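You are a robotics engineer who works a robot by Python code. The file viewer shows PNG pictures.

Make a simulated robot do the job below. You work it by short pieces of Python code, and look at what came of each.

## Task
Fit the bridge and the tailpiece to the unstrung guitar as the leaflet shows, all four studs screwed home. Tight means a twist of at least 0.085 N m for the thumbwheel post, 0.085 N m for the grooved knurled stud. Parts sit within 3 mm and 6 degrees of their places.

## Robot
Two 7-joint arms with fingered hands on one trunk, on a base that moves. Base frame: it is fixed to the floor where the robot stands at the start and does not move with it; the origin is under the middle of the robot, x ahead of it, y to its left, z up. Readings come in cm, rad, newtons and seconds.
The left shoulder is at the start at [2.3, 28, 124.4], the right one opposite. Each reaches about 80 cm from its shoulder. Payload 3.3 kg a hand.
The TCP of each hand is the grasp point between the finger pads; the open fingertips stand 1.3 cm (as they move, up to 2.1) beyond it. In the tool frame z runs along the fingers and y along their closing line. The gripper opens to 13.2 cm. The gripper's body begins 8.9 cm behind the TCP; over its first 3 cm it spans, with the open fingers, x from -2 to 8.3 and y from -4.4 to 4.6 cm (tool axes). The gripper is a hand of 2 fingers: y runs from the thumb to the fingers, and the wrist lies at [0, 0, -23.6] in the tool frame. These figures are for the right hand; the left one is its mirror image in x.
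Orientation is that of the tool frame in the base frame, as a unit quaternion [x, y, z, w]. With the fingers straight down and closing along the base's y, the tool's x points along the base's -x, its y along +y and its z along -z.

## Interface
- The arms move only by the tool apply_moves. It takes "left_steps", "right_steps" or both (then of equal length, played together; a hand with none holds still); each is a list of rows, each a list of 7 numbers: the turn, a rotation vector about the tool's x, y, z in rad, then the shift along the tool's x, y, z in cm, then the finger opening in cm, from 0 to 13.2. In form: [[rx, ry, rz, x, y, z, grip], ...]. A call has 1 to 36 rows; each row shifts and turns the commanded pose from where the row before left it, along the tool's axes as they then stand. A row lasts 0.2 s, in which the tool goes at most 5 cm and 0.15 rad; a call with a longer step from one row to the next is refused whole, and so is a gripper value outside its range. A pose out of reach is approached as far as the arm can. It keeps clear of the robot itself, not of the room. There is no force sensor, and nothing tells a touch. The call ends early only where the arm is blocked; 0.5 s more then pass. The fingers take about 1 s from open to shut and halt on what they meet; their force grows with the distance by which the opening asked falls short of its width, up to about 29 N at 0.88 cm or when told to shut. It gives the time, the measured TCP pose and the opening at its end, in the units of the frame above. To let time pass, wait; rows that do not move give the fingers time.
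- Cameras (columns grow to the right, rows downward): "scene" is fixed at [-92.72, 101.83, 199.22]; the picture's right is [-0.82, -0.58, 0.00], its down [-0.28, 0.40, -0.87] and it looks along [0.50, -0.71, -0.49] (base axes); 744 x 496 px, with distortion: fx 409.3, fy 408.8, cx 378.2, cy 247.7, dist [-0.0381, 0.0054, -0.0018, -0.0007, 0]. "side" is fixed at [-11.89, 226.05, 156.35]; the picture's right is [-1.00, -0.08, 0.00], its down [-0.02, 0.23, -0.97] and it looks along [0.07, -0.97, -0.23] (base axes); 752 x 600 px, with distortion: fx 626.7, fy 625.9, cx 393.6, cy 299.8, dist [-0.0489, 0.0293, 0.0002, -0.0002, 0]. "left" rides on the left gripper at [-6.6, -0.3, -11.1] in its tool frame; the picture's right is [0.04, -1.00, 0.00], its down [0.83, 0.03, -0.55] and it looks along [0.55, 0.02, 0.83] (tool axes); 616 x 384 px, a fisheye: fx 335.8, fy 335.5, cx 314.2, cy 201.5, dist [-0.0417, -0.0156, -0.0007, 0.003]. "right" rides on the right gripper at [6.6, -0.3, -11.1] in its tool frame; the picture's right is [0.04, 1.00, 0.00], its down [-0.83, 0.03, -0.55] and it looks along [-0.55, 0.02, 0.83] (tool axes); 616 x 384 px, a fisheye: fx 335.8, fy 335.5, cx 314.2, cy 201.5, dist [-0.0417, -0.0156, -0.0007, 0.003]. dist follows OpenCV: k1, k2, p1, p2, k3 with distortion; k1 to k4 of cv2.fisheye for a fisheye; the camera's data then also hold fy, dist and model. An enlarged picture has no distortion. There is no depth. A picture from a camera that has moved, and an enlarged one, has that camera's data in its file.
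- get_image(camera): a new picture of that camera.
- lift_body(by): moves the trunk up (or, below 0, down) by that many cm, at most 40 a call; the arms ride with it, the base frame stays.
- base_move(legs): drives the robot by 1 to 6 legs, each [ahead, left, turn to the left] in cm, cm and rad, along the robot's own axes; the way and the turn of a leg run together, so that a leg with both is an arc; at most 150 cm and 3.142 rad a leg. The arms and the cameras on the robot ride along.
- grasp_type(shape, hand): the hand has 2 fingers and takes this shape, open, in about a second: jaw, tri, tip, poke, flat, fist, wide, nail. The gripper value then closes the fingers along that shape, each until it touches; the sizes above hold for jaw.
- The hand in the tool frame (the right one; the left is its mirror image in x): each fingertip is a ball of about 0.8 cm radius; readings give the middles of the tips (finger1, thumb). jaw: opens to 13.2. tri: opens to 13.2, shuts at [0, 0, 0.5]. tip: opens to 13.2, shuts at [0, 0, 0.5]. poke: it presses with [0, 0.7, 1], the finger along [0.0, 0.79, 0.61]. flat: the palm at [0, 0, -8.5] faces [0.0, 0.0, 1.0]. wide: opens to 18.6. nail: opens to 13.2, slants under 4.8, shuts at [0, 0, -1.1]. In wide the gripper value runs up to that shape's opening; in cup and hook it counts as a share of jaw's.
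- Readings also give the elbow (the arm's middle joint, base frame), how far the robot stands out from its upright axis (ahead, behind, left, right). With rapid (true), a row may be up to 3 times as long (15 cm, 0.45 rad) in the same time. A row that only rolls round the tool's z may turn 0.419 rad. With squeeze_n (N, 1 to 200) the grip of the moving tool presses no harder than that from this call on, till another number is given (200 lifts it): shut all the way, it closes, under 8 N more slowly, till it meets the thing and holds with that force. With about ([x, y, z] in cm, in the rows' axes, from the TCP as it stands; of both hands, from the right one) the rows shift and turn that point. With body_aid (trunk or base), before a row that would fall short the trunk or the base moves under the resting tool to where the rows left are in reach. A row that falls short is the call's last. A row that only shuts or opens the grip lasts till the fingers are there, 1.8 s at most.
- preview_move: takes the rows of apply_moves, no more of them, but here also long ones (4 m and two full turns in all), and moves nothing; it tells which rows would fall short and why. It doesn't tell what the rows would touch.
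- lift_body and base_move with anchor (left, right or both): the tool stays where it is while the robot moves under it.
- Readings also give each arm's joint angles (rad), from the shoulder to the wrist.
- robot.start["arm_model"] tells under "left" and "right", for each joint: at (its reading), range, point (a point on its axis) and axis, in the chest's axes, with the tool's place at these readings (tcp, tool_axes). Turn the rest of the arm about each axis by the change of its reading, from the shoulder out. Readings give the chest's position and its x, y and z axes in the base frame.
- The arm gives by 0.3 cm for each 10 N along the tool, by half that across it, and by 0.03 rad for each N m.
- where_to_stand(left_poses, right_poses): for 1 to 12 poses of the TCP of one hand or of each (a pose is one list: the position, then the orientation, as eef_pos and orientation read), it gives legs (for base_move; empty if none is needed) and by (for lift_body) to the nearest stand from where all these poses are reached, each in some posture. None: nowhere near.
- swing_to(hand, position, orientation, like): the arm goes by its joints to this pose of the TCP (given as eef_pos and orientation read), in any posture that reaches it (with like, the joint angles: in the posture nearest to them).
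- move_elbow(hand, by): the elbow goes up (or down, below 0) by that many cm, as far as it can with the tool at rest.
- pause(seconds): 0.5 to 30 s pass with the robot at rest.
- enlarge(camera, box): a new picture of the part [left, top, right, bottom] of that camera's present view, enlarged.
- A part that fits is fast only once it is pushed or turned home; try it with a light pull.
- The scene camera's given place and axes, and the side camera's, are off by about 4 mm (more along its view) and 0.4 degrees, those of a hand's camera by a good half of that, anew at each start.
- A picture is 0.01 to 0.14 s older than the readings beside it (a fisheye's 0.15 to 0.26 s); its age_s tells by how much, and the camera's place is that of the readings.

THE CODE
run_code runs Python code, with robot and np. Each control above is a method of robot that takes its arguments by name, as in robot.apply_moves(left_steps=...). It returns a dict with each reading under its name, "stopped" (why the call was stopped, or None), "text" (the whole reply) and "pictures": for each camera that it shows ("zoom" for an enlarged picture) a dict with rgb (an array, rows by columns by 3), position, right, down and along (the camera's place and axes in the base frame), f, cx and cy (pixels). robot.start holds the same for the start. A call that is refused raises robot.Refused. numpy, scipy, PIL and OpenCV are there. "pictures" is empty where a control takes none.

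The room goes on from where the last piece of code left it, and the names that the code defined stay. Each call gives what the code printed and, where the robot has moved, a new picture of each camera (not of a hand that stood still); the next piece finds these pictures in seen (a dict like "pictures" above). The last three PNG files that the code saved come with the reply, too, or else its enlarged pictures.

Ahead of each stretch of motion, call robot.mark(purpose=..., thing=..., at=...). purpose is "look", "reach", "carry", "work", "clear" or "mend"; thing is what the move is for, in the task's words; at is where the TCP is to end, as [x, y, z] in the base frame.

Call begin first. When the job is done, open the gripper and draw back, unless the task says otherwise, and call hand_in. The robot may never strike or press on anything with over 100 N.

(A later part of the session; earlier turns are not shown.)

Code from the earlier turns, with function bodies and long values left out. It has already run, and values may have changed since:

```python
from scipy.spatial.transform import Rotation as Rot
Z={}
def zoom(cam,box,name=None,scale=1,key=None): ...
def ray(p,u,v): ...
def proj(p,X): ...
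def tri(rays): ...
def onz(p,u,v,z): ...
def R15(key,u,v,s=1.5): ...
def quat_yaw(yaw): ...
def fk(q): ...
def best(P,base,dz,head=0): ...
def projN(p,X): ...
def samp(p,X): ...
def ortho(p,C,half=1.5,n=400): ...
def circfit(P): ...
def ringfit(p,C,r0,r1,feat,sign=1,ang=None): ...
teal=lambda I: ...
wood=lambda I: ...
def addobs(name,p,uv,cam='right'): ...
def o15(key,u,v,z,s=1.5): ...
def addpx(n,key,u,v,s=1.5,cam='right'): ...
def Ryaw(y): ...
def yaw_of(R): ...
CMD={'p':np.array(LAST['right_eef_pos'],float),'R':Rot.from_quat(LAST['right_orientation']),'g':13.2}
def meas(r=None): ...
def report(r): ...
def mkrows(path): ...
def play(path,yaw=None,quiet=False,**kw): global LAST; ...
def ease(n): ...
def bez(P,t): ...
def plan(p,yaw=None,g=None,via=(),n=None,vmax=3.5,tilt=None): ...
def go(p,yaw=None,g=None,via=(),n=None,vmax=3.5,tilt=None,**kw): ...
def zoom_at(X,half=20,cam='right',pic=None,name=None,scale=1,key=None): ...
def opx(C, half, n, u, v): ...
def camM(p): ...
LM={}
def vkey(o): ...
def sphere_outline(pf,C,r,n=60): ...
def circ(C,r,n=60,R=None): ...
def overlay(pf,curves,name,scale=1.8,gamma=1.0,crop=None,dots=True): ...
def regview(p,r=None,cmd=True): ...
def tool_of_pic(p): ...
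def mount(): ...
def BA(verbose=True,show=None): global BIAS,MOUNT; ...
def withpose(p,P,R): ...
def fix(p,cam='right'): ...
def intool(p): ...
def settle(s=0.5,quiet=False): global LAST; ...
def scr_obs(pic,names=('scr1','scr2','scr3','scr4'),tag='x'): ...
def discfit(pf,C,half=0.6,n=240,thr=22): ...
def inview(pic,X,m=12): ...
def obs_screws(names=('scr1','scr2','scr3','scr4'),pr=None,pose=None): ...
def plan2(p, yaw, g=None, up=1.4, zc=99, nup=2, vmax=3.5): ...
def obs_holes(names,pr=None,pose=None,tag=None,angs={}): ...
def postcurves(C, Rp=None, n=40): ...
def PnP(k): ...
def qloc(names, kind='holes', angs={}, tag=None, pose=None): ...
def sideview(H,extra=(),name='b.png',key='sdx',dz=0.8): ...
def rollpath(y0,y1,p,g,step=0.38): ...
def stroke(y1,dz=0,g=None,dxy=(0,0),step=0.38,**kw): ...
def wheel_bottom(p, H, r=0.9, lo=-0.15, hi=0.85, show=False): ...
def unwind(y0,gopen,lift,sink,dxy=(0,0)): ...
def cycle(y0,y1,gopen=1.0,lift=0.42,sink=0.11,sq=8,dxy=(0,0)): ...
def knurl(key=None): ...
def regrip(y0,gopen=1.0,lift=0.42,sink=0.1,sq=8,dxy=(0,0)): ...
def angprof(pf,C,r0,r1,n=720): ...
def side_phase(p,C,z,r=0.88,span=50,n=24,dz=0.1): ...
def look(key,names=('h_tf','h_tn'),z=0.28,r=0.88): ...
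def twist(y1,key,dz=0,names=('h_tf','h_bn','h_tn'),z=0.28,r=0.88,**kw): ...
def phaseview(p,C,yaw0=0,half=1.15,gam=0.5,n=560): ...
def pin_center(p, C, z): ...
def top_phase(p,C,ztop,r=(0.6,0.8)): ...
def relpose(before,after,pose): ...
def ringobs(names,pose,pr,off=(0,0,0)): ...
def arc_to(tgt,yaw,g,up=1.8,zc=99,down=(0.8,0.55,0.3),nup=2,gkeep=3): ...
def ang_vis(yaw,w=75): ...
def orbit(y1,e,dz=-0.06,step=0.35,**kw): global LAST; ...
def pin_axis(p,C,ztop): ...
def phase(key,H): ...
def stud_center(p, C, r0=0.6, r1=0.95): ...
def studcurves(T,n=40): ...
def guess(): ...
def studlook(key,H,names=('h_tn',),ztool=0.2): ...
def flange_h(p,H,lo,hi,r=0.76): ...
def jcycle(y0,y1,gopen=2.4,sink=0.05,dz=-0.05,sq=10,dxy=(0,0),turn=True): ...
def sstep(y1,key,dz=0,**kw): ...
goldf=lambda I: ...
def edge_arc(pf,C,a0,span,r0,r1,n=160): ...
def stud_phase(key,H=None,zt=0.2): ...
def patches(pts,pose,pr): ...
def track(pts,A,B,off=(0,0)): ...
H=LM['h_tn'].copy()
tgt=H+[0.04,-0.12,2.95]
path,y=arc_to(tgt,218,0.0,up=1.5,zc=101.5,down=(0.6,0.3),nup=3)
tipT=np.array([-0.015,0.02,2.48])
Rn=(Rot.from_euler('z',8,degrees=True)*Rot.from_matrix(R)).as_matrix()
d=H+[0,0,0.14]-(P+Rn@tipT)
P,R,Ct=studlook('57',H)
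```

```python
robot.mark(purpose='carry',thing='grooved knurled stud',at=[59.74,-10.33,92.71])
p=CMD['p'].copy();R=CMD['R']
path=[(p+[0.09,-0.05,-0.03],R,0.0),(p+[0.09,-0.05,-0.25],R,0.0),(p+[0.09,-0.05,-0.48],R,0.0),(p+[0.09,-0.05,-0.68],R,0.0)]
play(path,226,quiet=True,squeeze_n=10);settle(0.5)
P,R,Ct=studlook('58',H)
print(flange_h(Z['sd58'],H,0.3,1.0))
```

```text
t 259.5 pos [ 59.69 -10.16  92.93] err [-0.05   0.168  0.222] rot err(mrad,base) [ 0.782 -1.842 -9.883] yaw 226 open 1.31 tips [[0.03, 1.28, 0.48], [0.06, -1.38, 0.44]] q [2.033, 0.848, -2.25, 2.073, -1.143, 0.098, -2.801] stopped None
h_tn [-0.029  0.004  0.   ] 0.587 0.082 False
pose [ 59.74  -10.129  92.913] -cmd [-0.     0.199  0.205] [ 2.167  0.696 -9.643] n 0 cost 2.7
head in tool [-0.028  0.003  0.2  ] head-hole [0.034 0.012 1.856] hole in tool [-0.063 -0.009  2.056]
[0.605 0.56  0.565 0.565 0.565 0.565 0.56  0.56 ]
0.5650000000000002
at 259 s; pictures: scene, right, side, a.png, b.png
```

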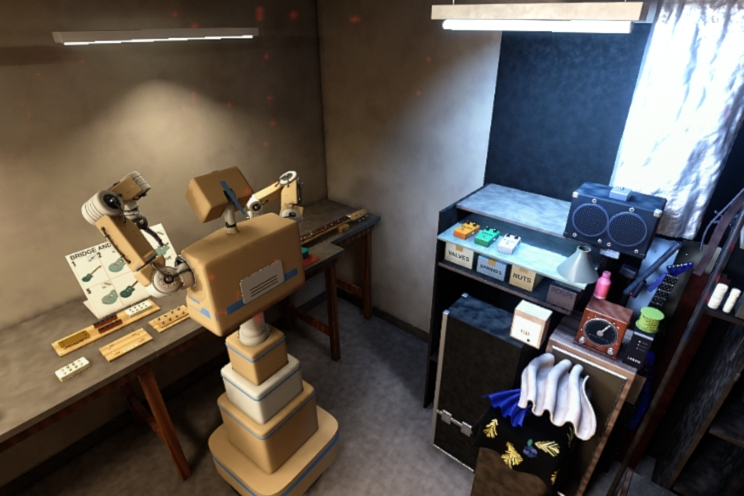

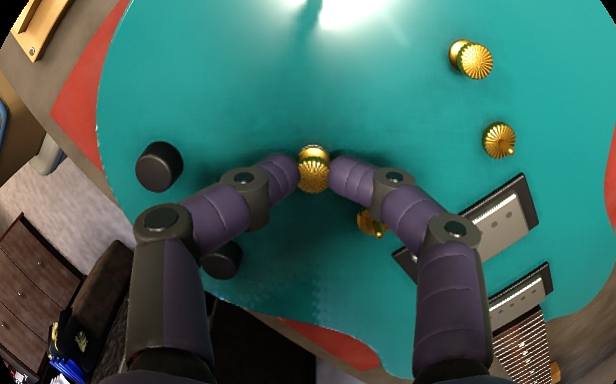

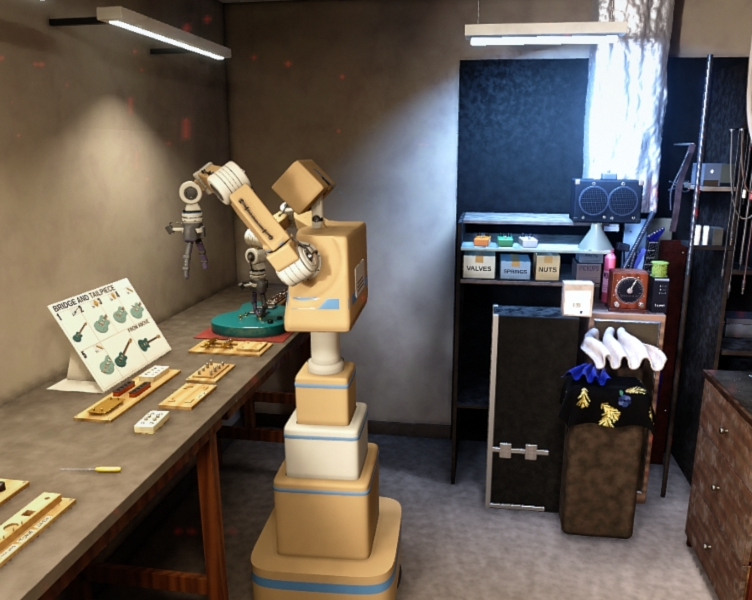

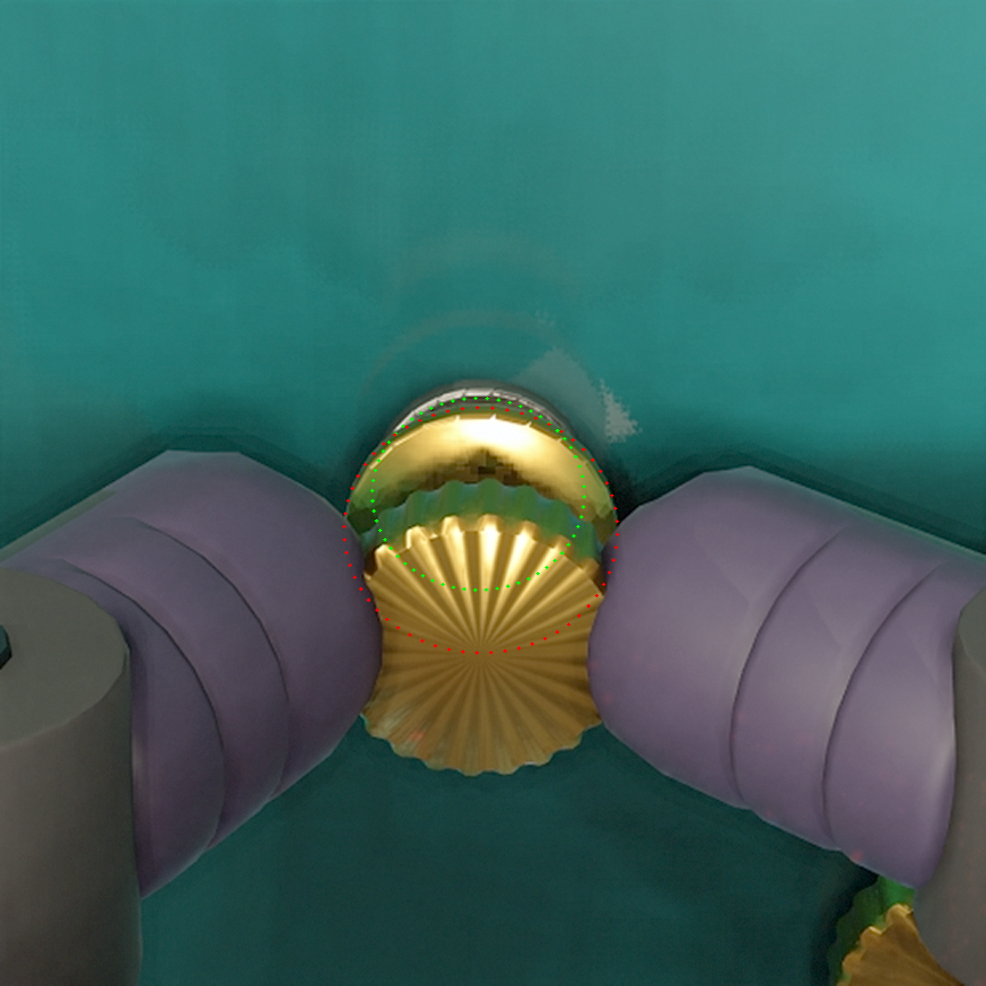

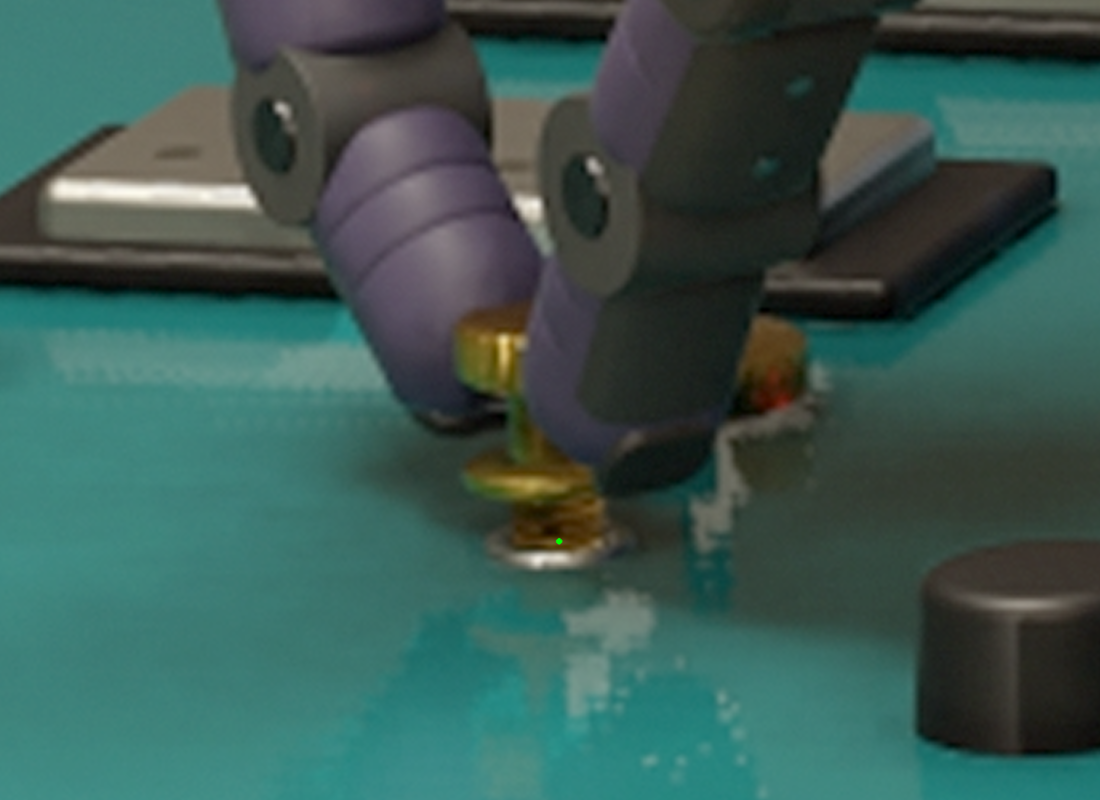

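```python
robot.mark(purpose='work',thing='grooved knurled stud',at=[59.74,-10.33,92.3])
r=orbit(-102,[-0.02,0.01],dz=-0.08,squeeze_n=10);settle(0.5)
P,R,Ct=studlook('59',H)
print(flange_h(Z['sd59'],H,0.2,0.9))
```

```text
t 264.0 pos [ 59.82 -10.18  92.74] err [0.092 0.148 0.112] rot err(mrad,base) [ 2.146  6.885 -5.94 ] yaw -102 open 1.55 tips [[0.05, 1.21, 0.39], [0.06, -1.38, 0.44]] q [1.883, 0.902, -2.039, 2.054, -1.281, 0.058, 2.887] stopped None
h_tn [ 0.057 -0.017  0.   ] 0.608 0.0697 False
pose [ 59.742 -10.155  92.732] -cmd [0.014 0.173 0.104] [ 2.44   3.734 -5.289] n 0 cost 2.1
head in tool [-0.052 -0.008  0.2  ] head-hole [ 0.035 -0.041  1.675] hole in tool [-0.023 -0.043  1.875]
[0.45  0.45  0.445 0.45  0.44  0.435 0.44  0.445]
0.44500000000000023
at 264 s; pictures: scene, right, side, a.png, b.png
```

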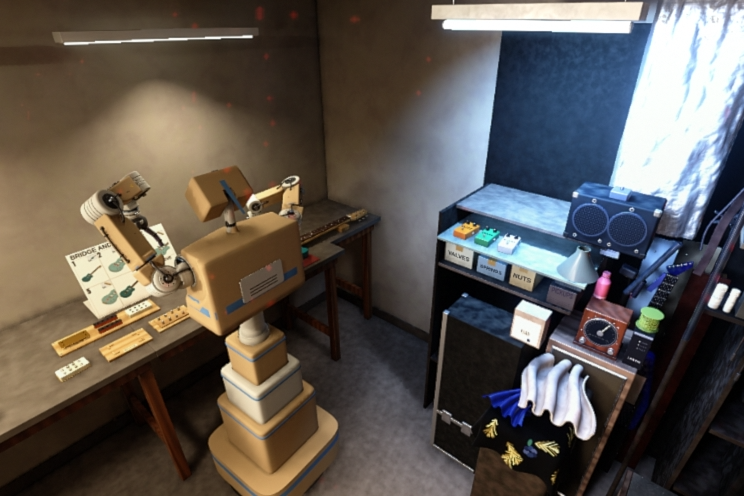

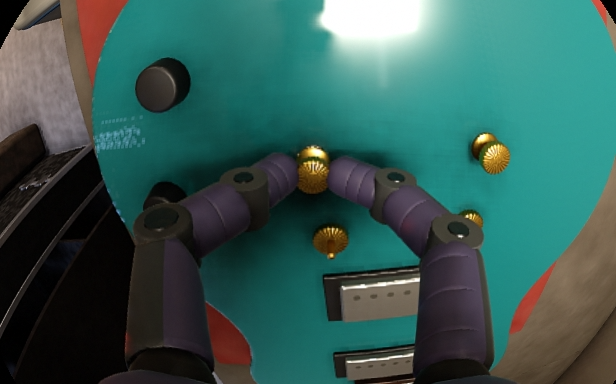

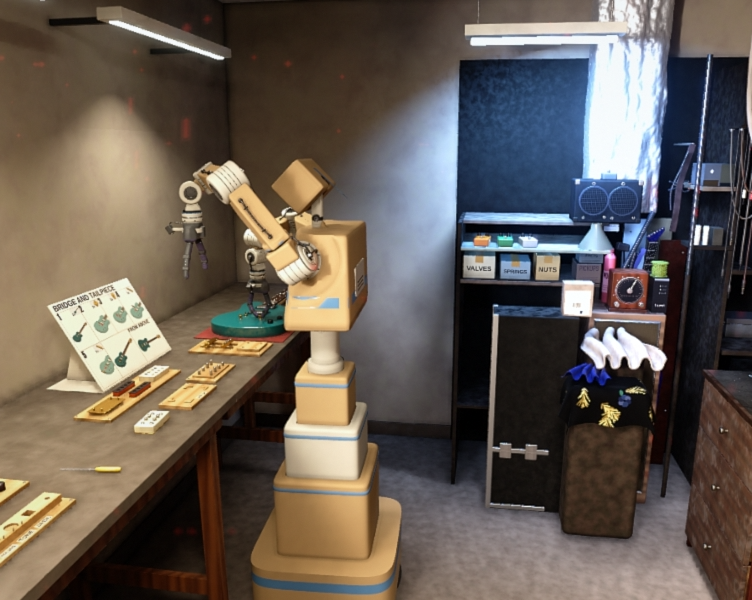

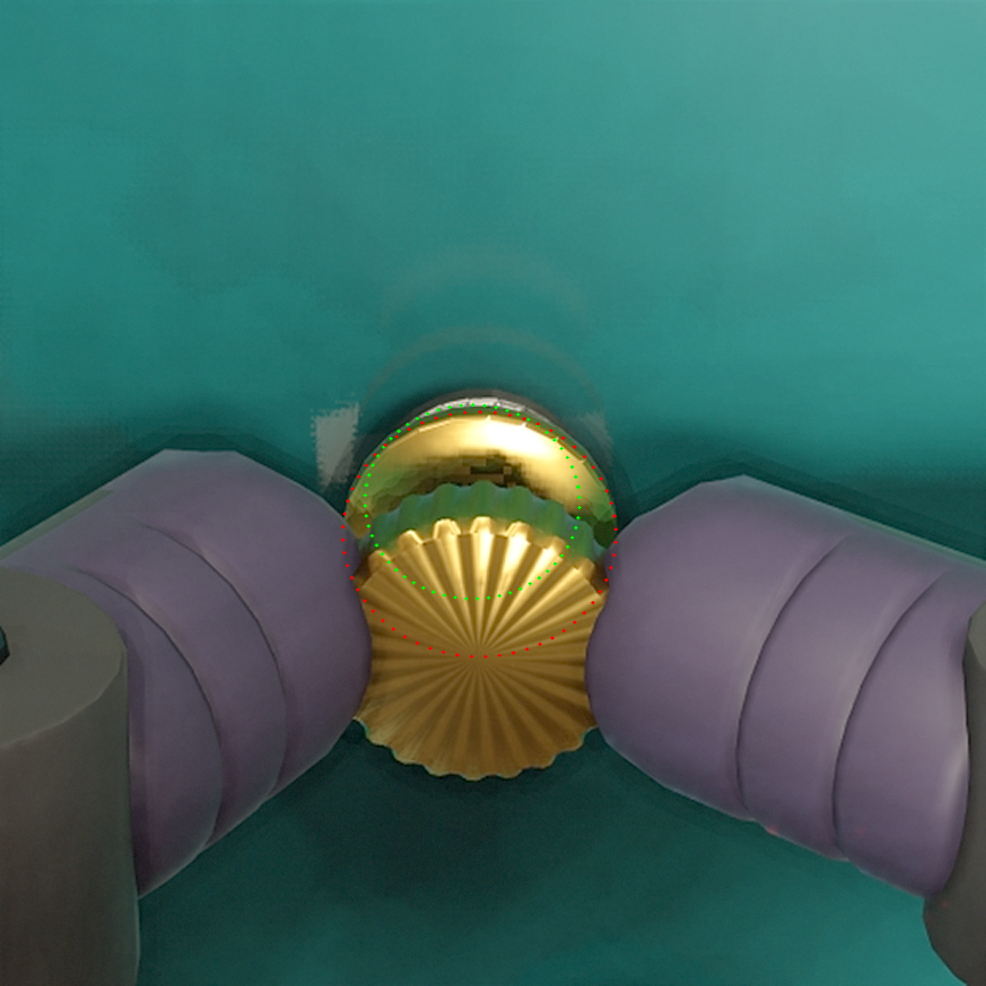

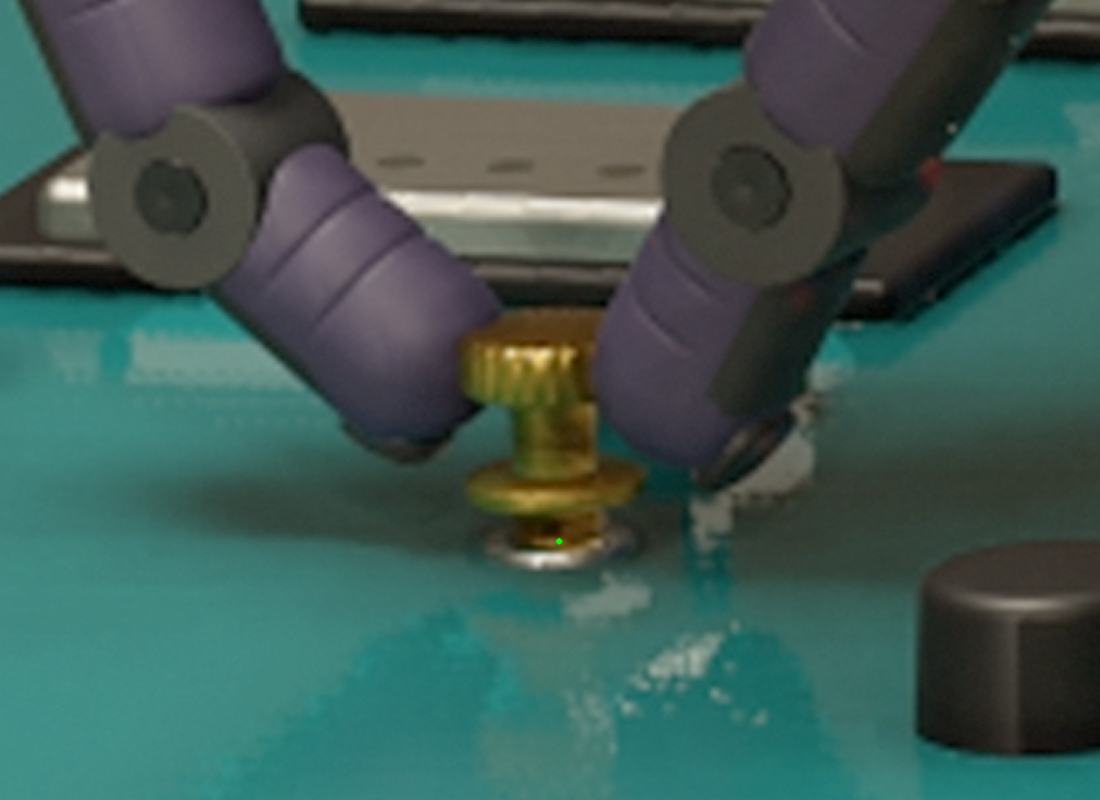

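```python
for i in range(2):
    r=jcycle(226,-102,sink=0.05 if i else 0.03,dz=-0.05)
    if r['stopped']: break
    settle(0.5)
    sideview(H,key=f'sd60_{i}',dz=1.2)
    fh=flange_h(Z[f'sd60_{i}'],H,0.05,0.6);print('flange',fh,CMD['p'])
    if fh>0.445-0.07*(i+1): break
P,R,Ct=studlook('60',H)
```

```text
regrip 1.19 [[-0.03, 1.3, 0.54], [0.12, -1.33, 0.37]] -2.805 None
t 274.1 pos [ 59.76 -10.15  92.63] err [0.032 0.178 0.082] rot err(mrad,base) [ 0.591  5.628 -0.314] yaw -102 open 1.23 tips [[-0.03, 1.3, 0.54], [0.12, -1.33, 0.37]] q [1.866, 0.902, -2.014, 2.054, -1.297, 0.052, 2.887] stopped None
[0.35  0.34  0.335 0.33  0.335 0.34  0.33  0.315]
flange 0.33499999999999985 [ 59.728 -10.328  92.548]
regrip 1.29 [[0.02, 1.25, 0.41], [0.02, -1.45, 0.4]] -2.81 None
t 284.3 pos [ 59.8  -10.09  92.55] err [0.072 0.238 0.102] rot err(mrad,base) [ 3.404  5.33  -5.94 ] yaw -102 open 1.13 tips [[0.01, 1.31, 0.55], [0.05, -1.24, 0.4]] q [1.866, 0.906, -2.019, 2.056, -1.29, 0.051, 2.889] stopped None
[0.25  0.26  0.21  0.225 0.235 0.235 0.23  0.23 ]
flange 0.23249999999999993 [ 59.728 -10.328  92.448]
h_tn [ 0.1   -0.033  0.   ] 0.568 0.0642 False
pose [ 59.763 -10.06   92.565] -cmd [0.034 0.268 0.117] [ 3.49   4.534 -5.002] n 0 cost 1.8
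head in tool [-0.197  0.051  0.199] head-hole [ 0.081 -0.1    1.508] hole in tool [-0.121 -0.042  1.708]
at 284 s; pictures: scene, right, side, a.png, b.png
```

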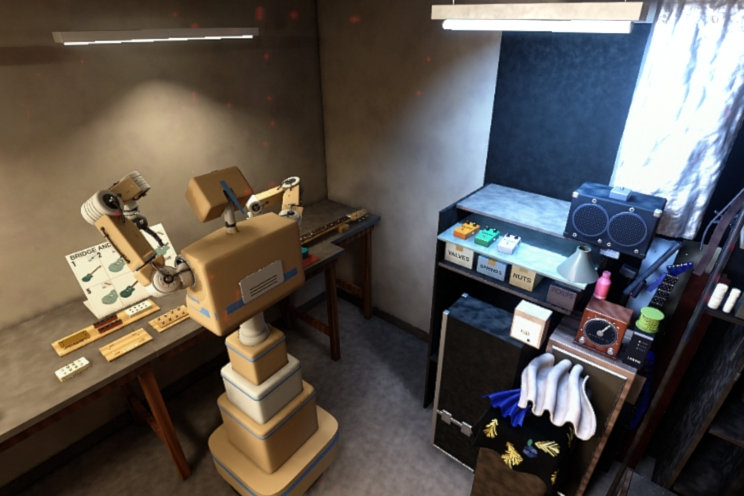

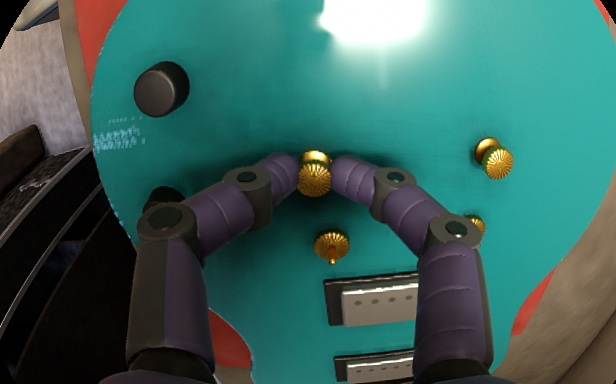

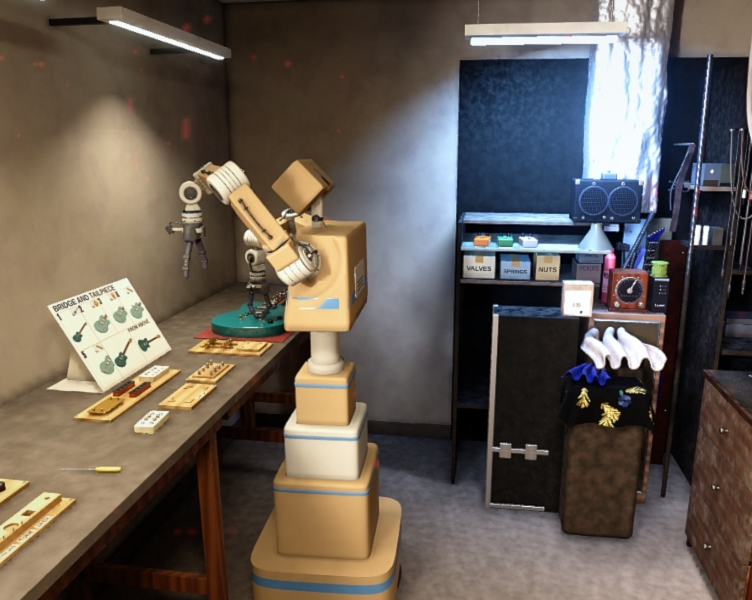

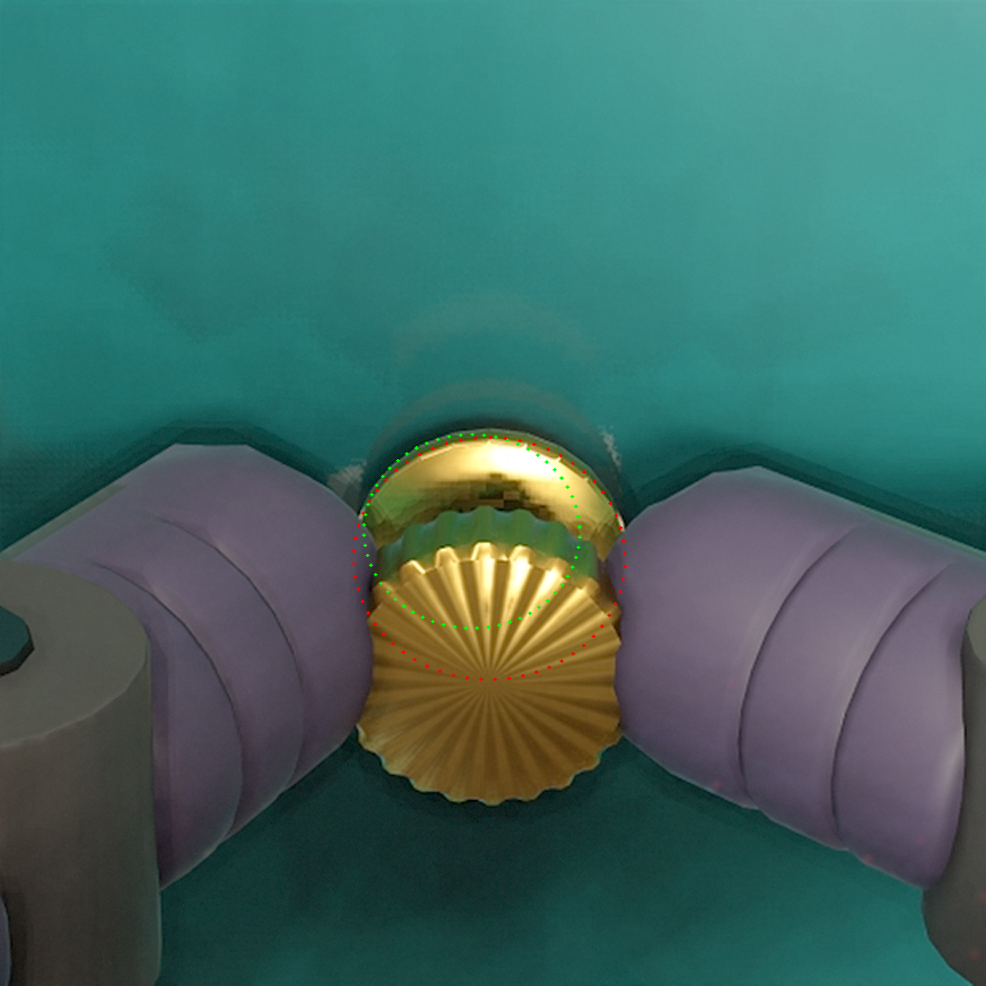

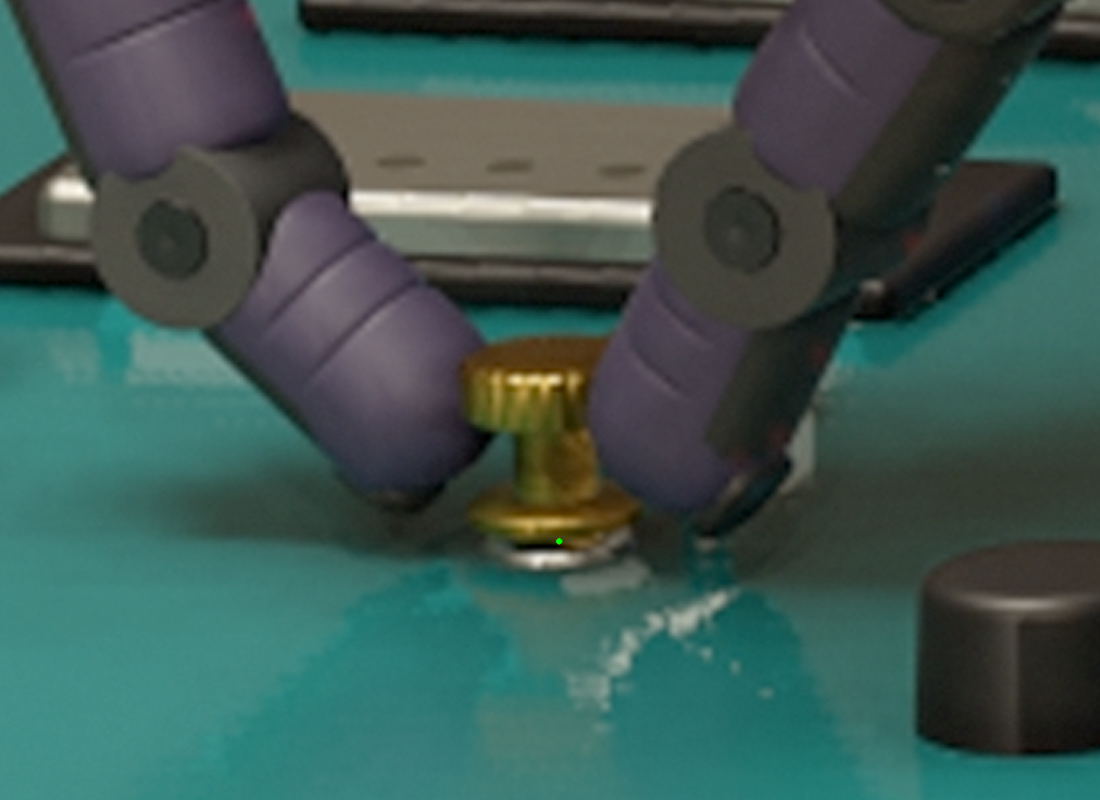

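```python
r=jcycle(226,-102,sink=0.03,dz=-0.05,dxy=(-0.01,-0.06))
settle(0.5)
P,R,Ct=studlook('61',H)
fh=flange_h(Z['sd61'],H,0.0,0.4);print('flange',fh,CMD['p'])
```

```text
regrip 1.04 [[0.01, 1.31, 0.55], [-0.07, -1.38, 0.49]] -2.808 None
t 294.4 pos [ 59.78 -10.27  92.44] err [0.062 0.118 0.072] rot err(mrad,base) [-2.517  3.108 -8.752] yaw -102 open 1.05 tips [[0.01, 1.31, 0.55], [0.09, -1.16, 0.48]] q [1.887, 0.901, -2.037, 2.058, -1.286, 0.059, 2.894] stopped None
h_tn [0.08  0.025 0.   ] 0.613 0.0632 False
pose [ 59.734 -10.246  92.462] -cmd [0.016 0.142 0.094] [ 0.511  3.697 -5.288] n 0 cost 1.0
head in tool [-0.008  0.022  0.2  ] head-hole [ 0.065 -0.096  1.405] hole in tool [ 0.072 -0.057  1.605]
[0.13  0.12  0.125 0.125 0.125 0.13  0.13  0.13 ]
flange 0.1275 [ 59.718 -10.388  92.368]
at 294 s; pictures: scene, side, a.png, b.png
```

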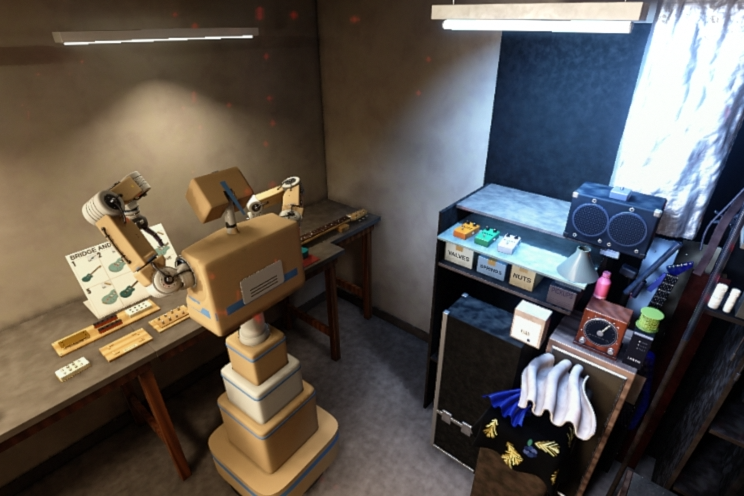

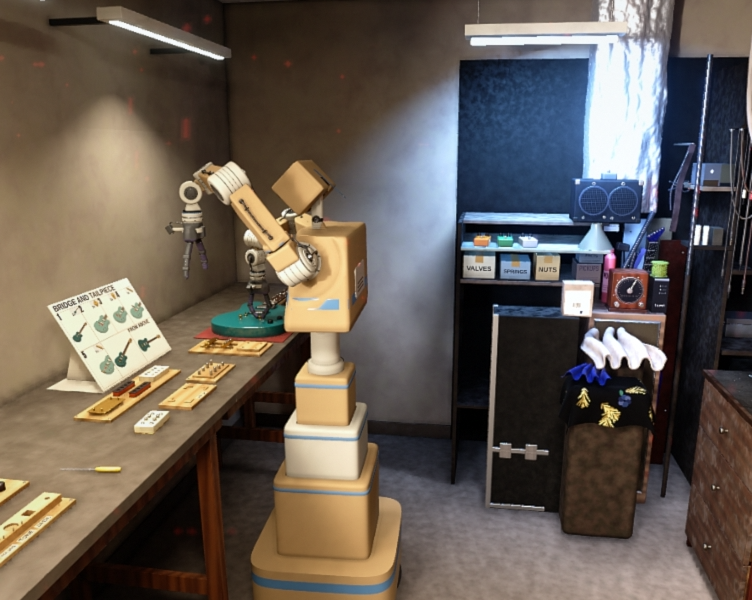

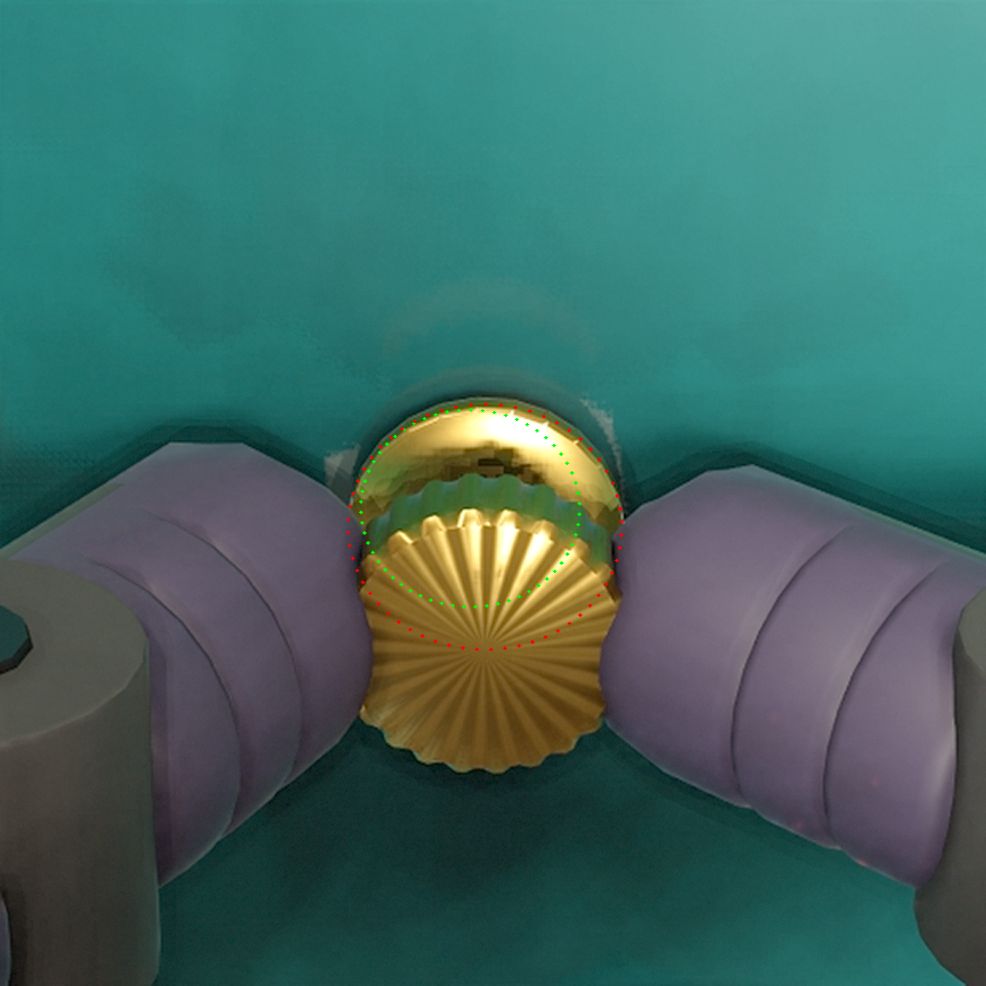

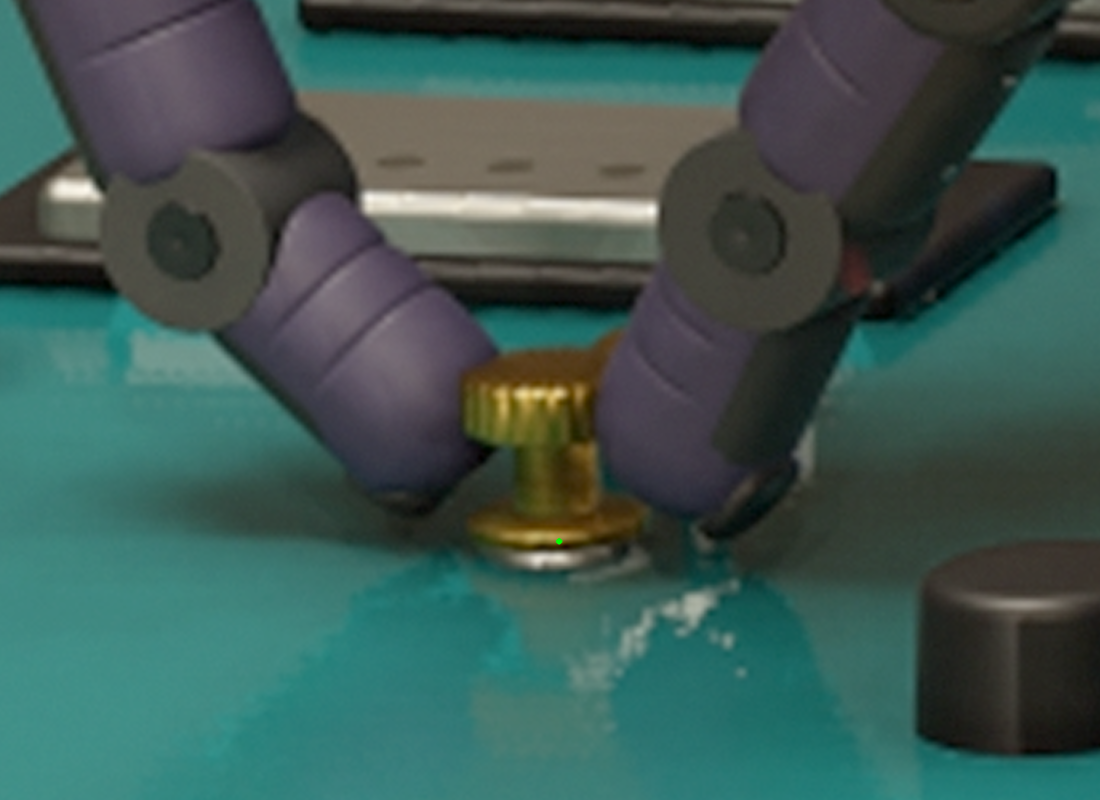

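```python
r=jcycle(226,None,sink=0.0,sq=2.5,turn=False,dxy=(0,0.02))
settle(0.5)
zoom('right',[270,125,360,205],key='r62_0');ph0=stud_phase('r62_0',H,0.2);print('start',ph0)
stroke(76,dz=-0.02,step=0.4);settle(0.5)
zoom('right',[270,125,360,205],key='r62_1');ph1=stud_phase('r62_1',H,0.2);print('after',ph1)
P,R,Ct=studlook('62',H)
fh=flange_h(Z['sd62'],H,-0.05,0.35);print('flange',fh,CMD['p'])
```

```text
regrip 1.21 [[-0.02, 1.43, 0.49], [-0.02, -1.44, 0.44]] -2.812 None
t 300.6 pos [ 59.74 -10.23  92.42] err [0.022 0.138 0.052] rot err(mrad,base) [-2.345  5.523 -8.038] yaw 226 open 1.21 tips [[-0.02, 1.43, 0.49], [-0.02, -1.44, 0.44]] q [1.986, 0.86, -2.199, 2.068, -1.175, 0.079, -2.812] stopped None
start (10.8, 0.019, array([-0.053,  0.045,  0.24 ]))
t 303.2 pos [ 59.69 -10.33  92.56] err [-0.028  0.038  0.212] rot err(mrad,base) [ 0.345  2.807 -9.45 ] yaw 76 open 1.21 tips [[-0.02, 1.43, 0.49], [-0.02, -1.44, 0.44]] q [1.883, 0.902, -2.042, 2.058, -1.279, 0.051, -0.213] stopped None
after (11.6, 0.015, array([-0.133,  0.077,  0.24 ]))
h_tn [-0.047  0.061  0.   ] 0.717 0.044 False
pose [ 59.696 -10.276  92.544] -cmd [-0.022  0.092  0.196] [-0.02  -1.106 -7.422] n 0 cost 1.3
head in tool [-0.123  0.079  0.2  ] head-hole [-0.038  0.026  1.488] hole in tool [-0.107  0.038  1.688]
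[0.065 0.07  0.065 0.07  0.07  0.075 0.075 0.08 ]
flange 0.06999999999999994 [ 59.718 -10.368  92.348]
at 303 s; pictures: scene, right, side, a.png, b.png
```

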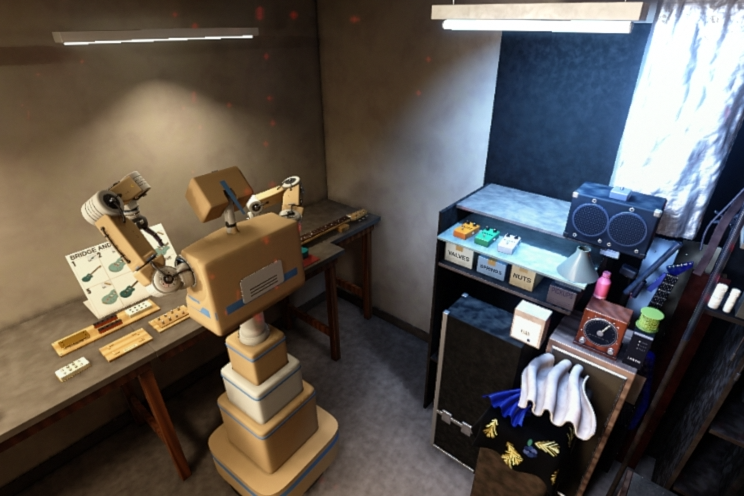

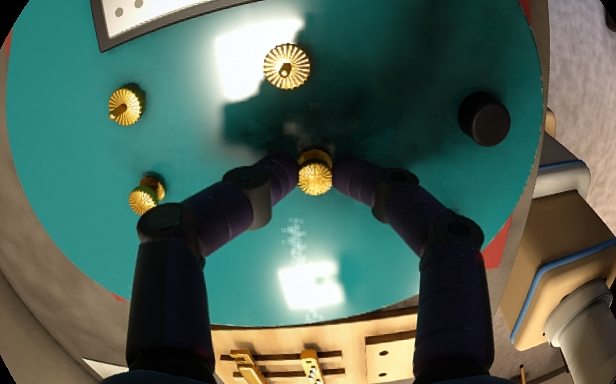

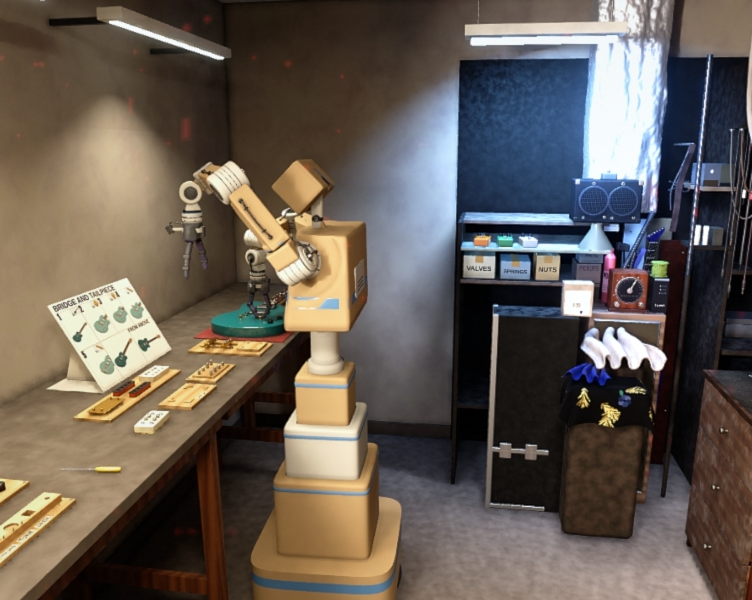

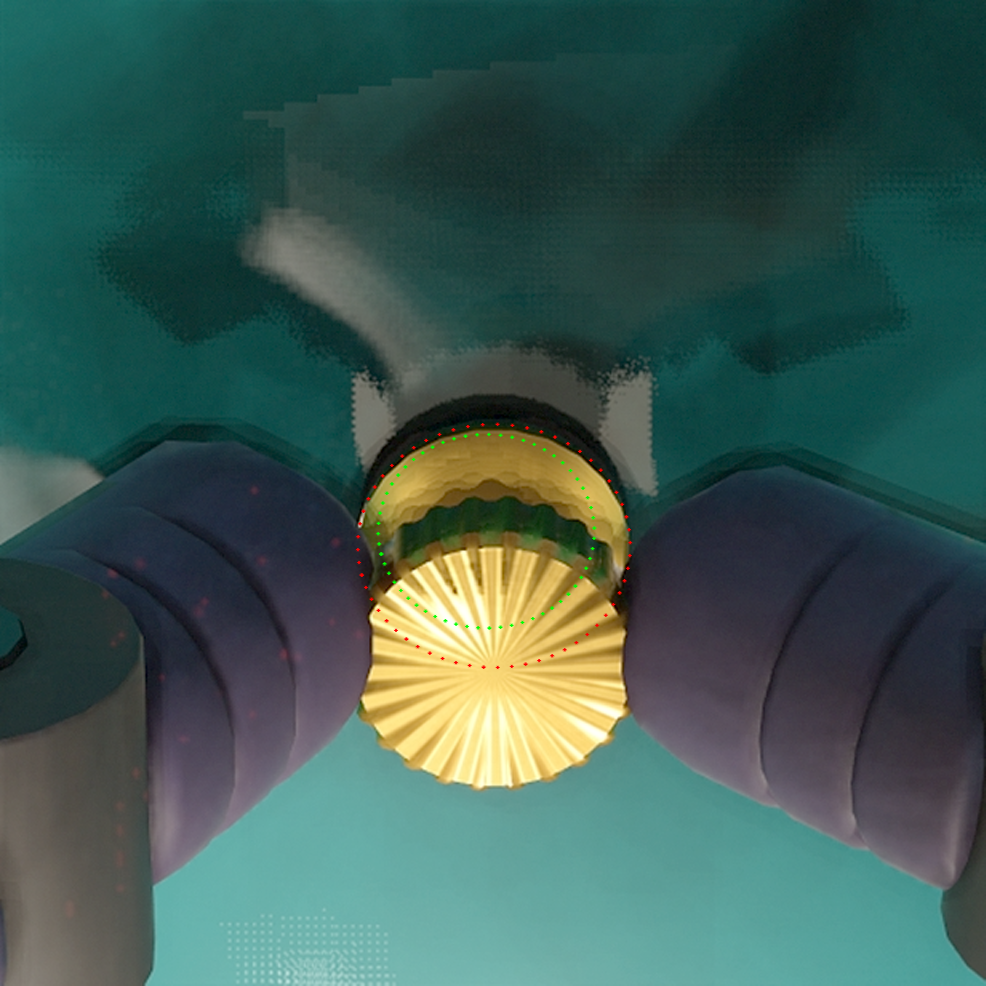

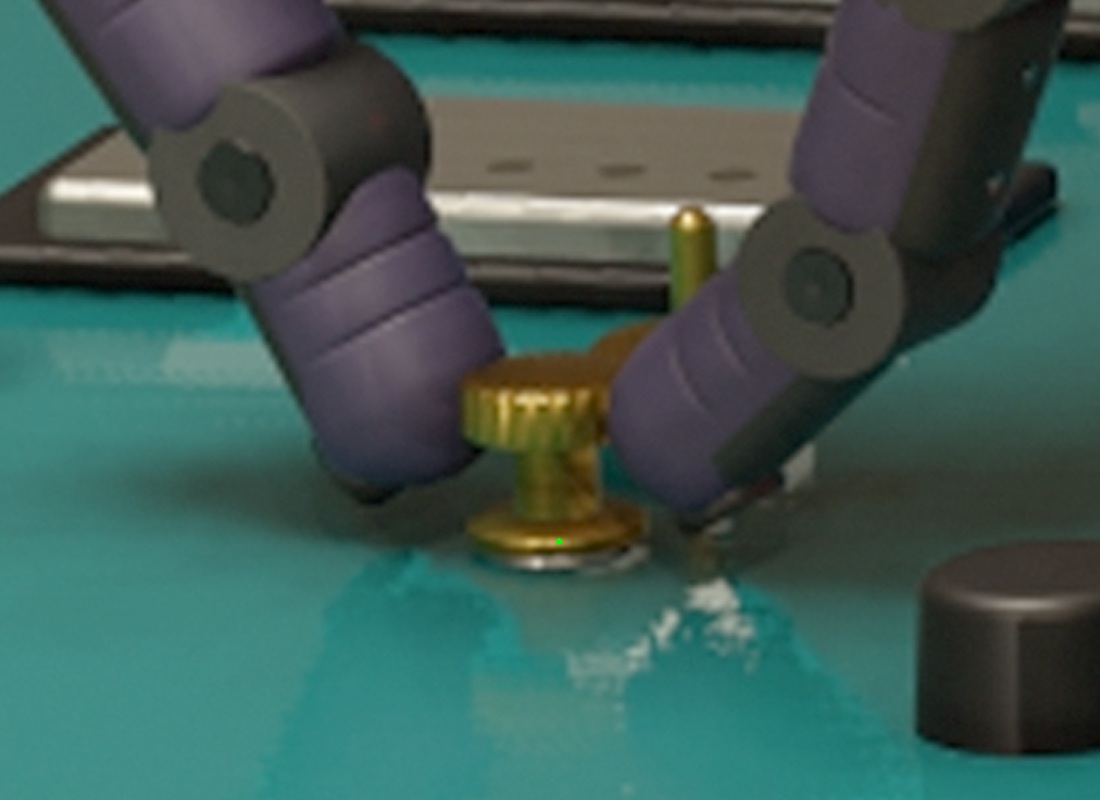

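```python
prev=ph1[0];tot=0
for i in range(5):
    ph=sstep(CMD['yaw']-11,f'r63_{i}')
    d=(prev-ph[0]+1.5)%15-1.5;tot+=d;print(CMD['yaw'],ph,'turned',round(d,1),'tot',round(tot,1));prev=ph[0]
    if d<4: break
sideview(H,key='sd63',dz=1.2);print(flange_h(Z['sd63'],H,-0.05,0.35))
```

```text
t 304.5 pos [ 59.75 -10.37  92.47] err [ 0.032 -0.002  0.122] rot err(mrad,base) [ 0.612  2.761 -5.607] yaw 65 open 1.21 tips [[-0.02, 1.43, 0.49], [-0.02, -1.44, 0.44]] q [1.871, 0.908, -2.021, 2.056, -1.292, 0.052, -0.028] stopped None
65 (10.8, 0.015, array([-0.045,  0.072,  0.24 ])) turned 0.8 tot 0.8
[0.06  0.065 0.075 0.075 0.08  0.08  0.08  0.08 ]
0.07749999999999994
at 304 s; pictures: scene, right, side, b.png
```

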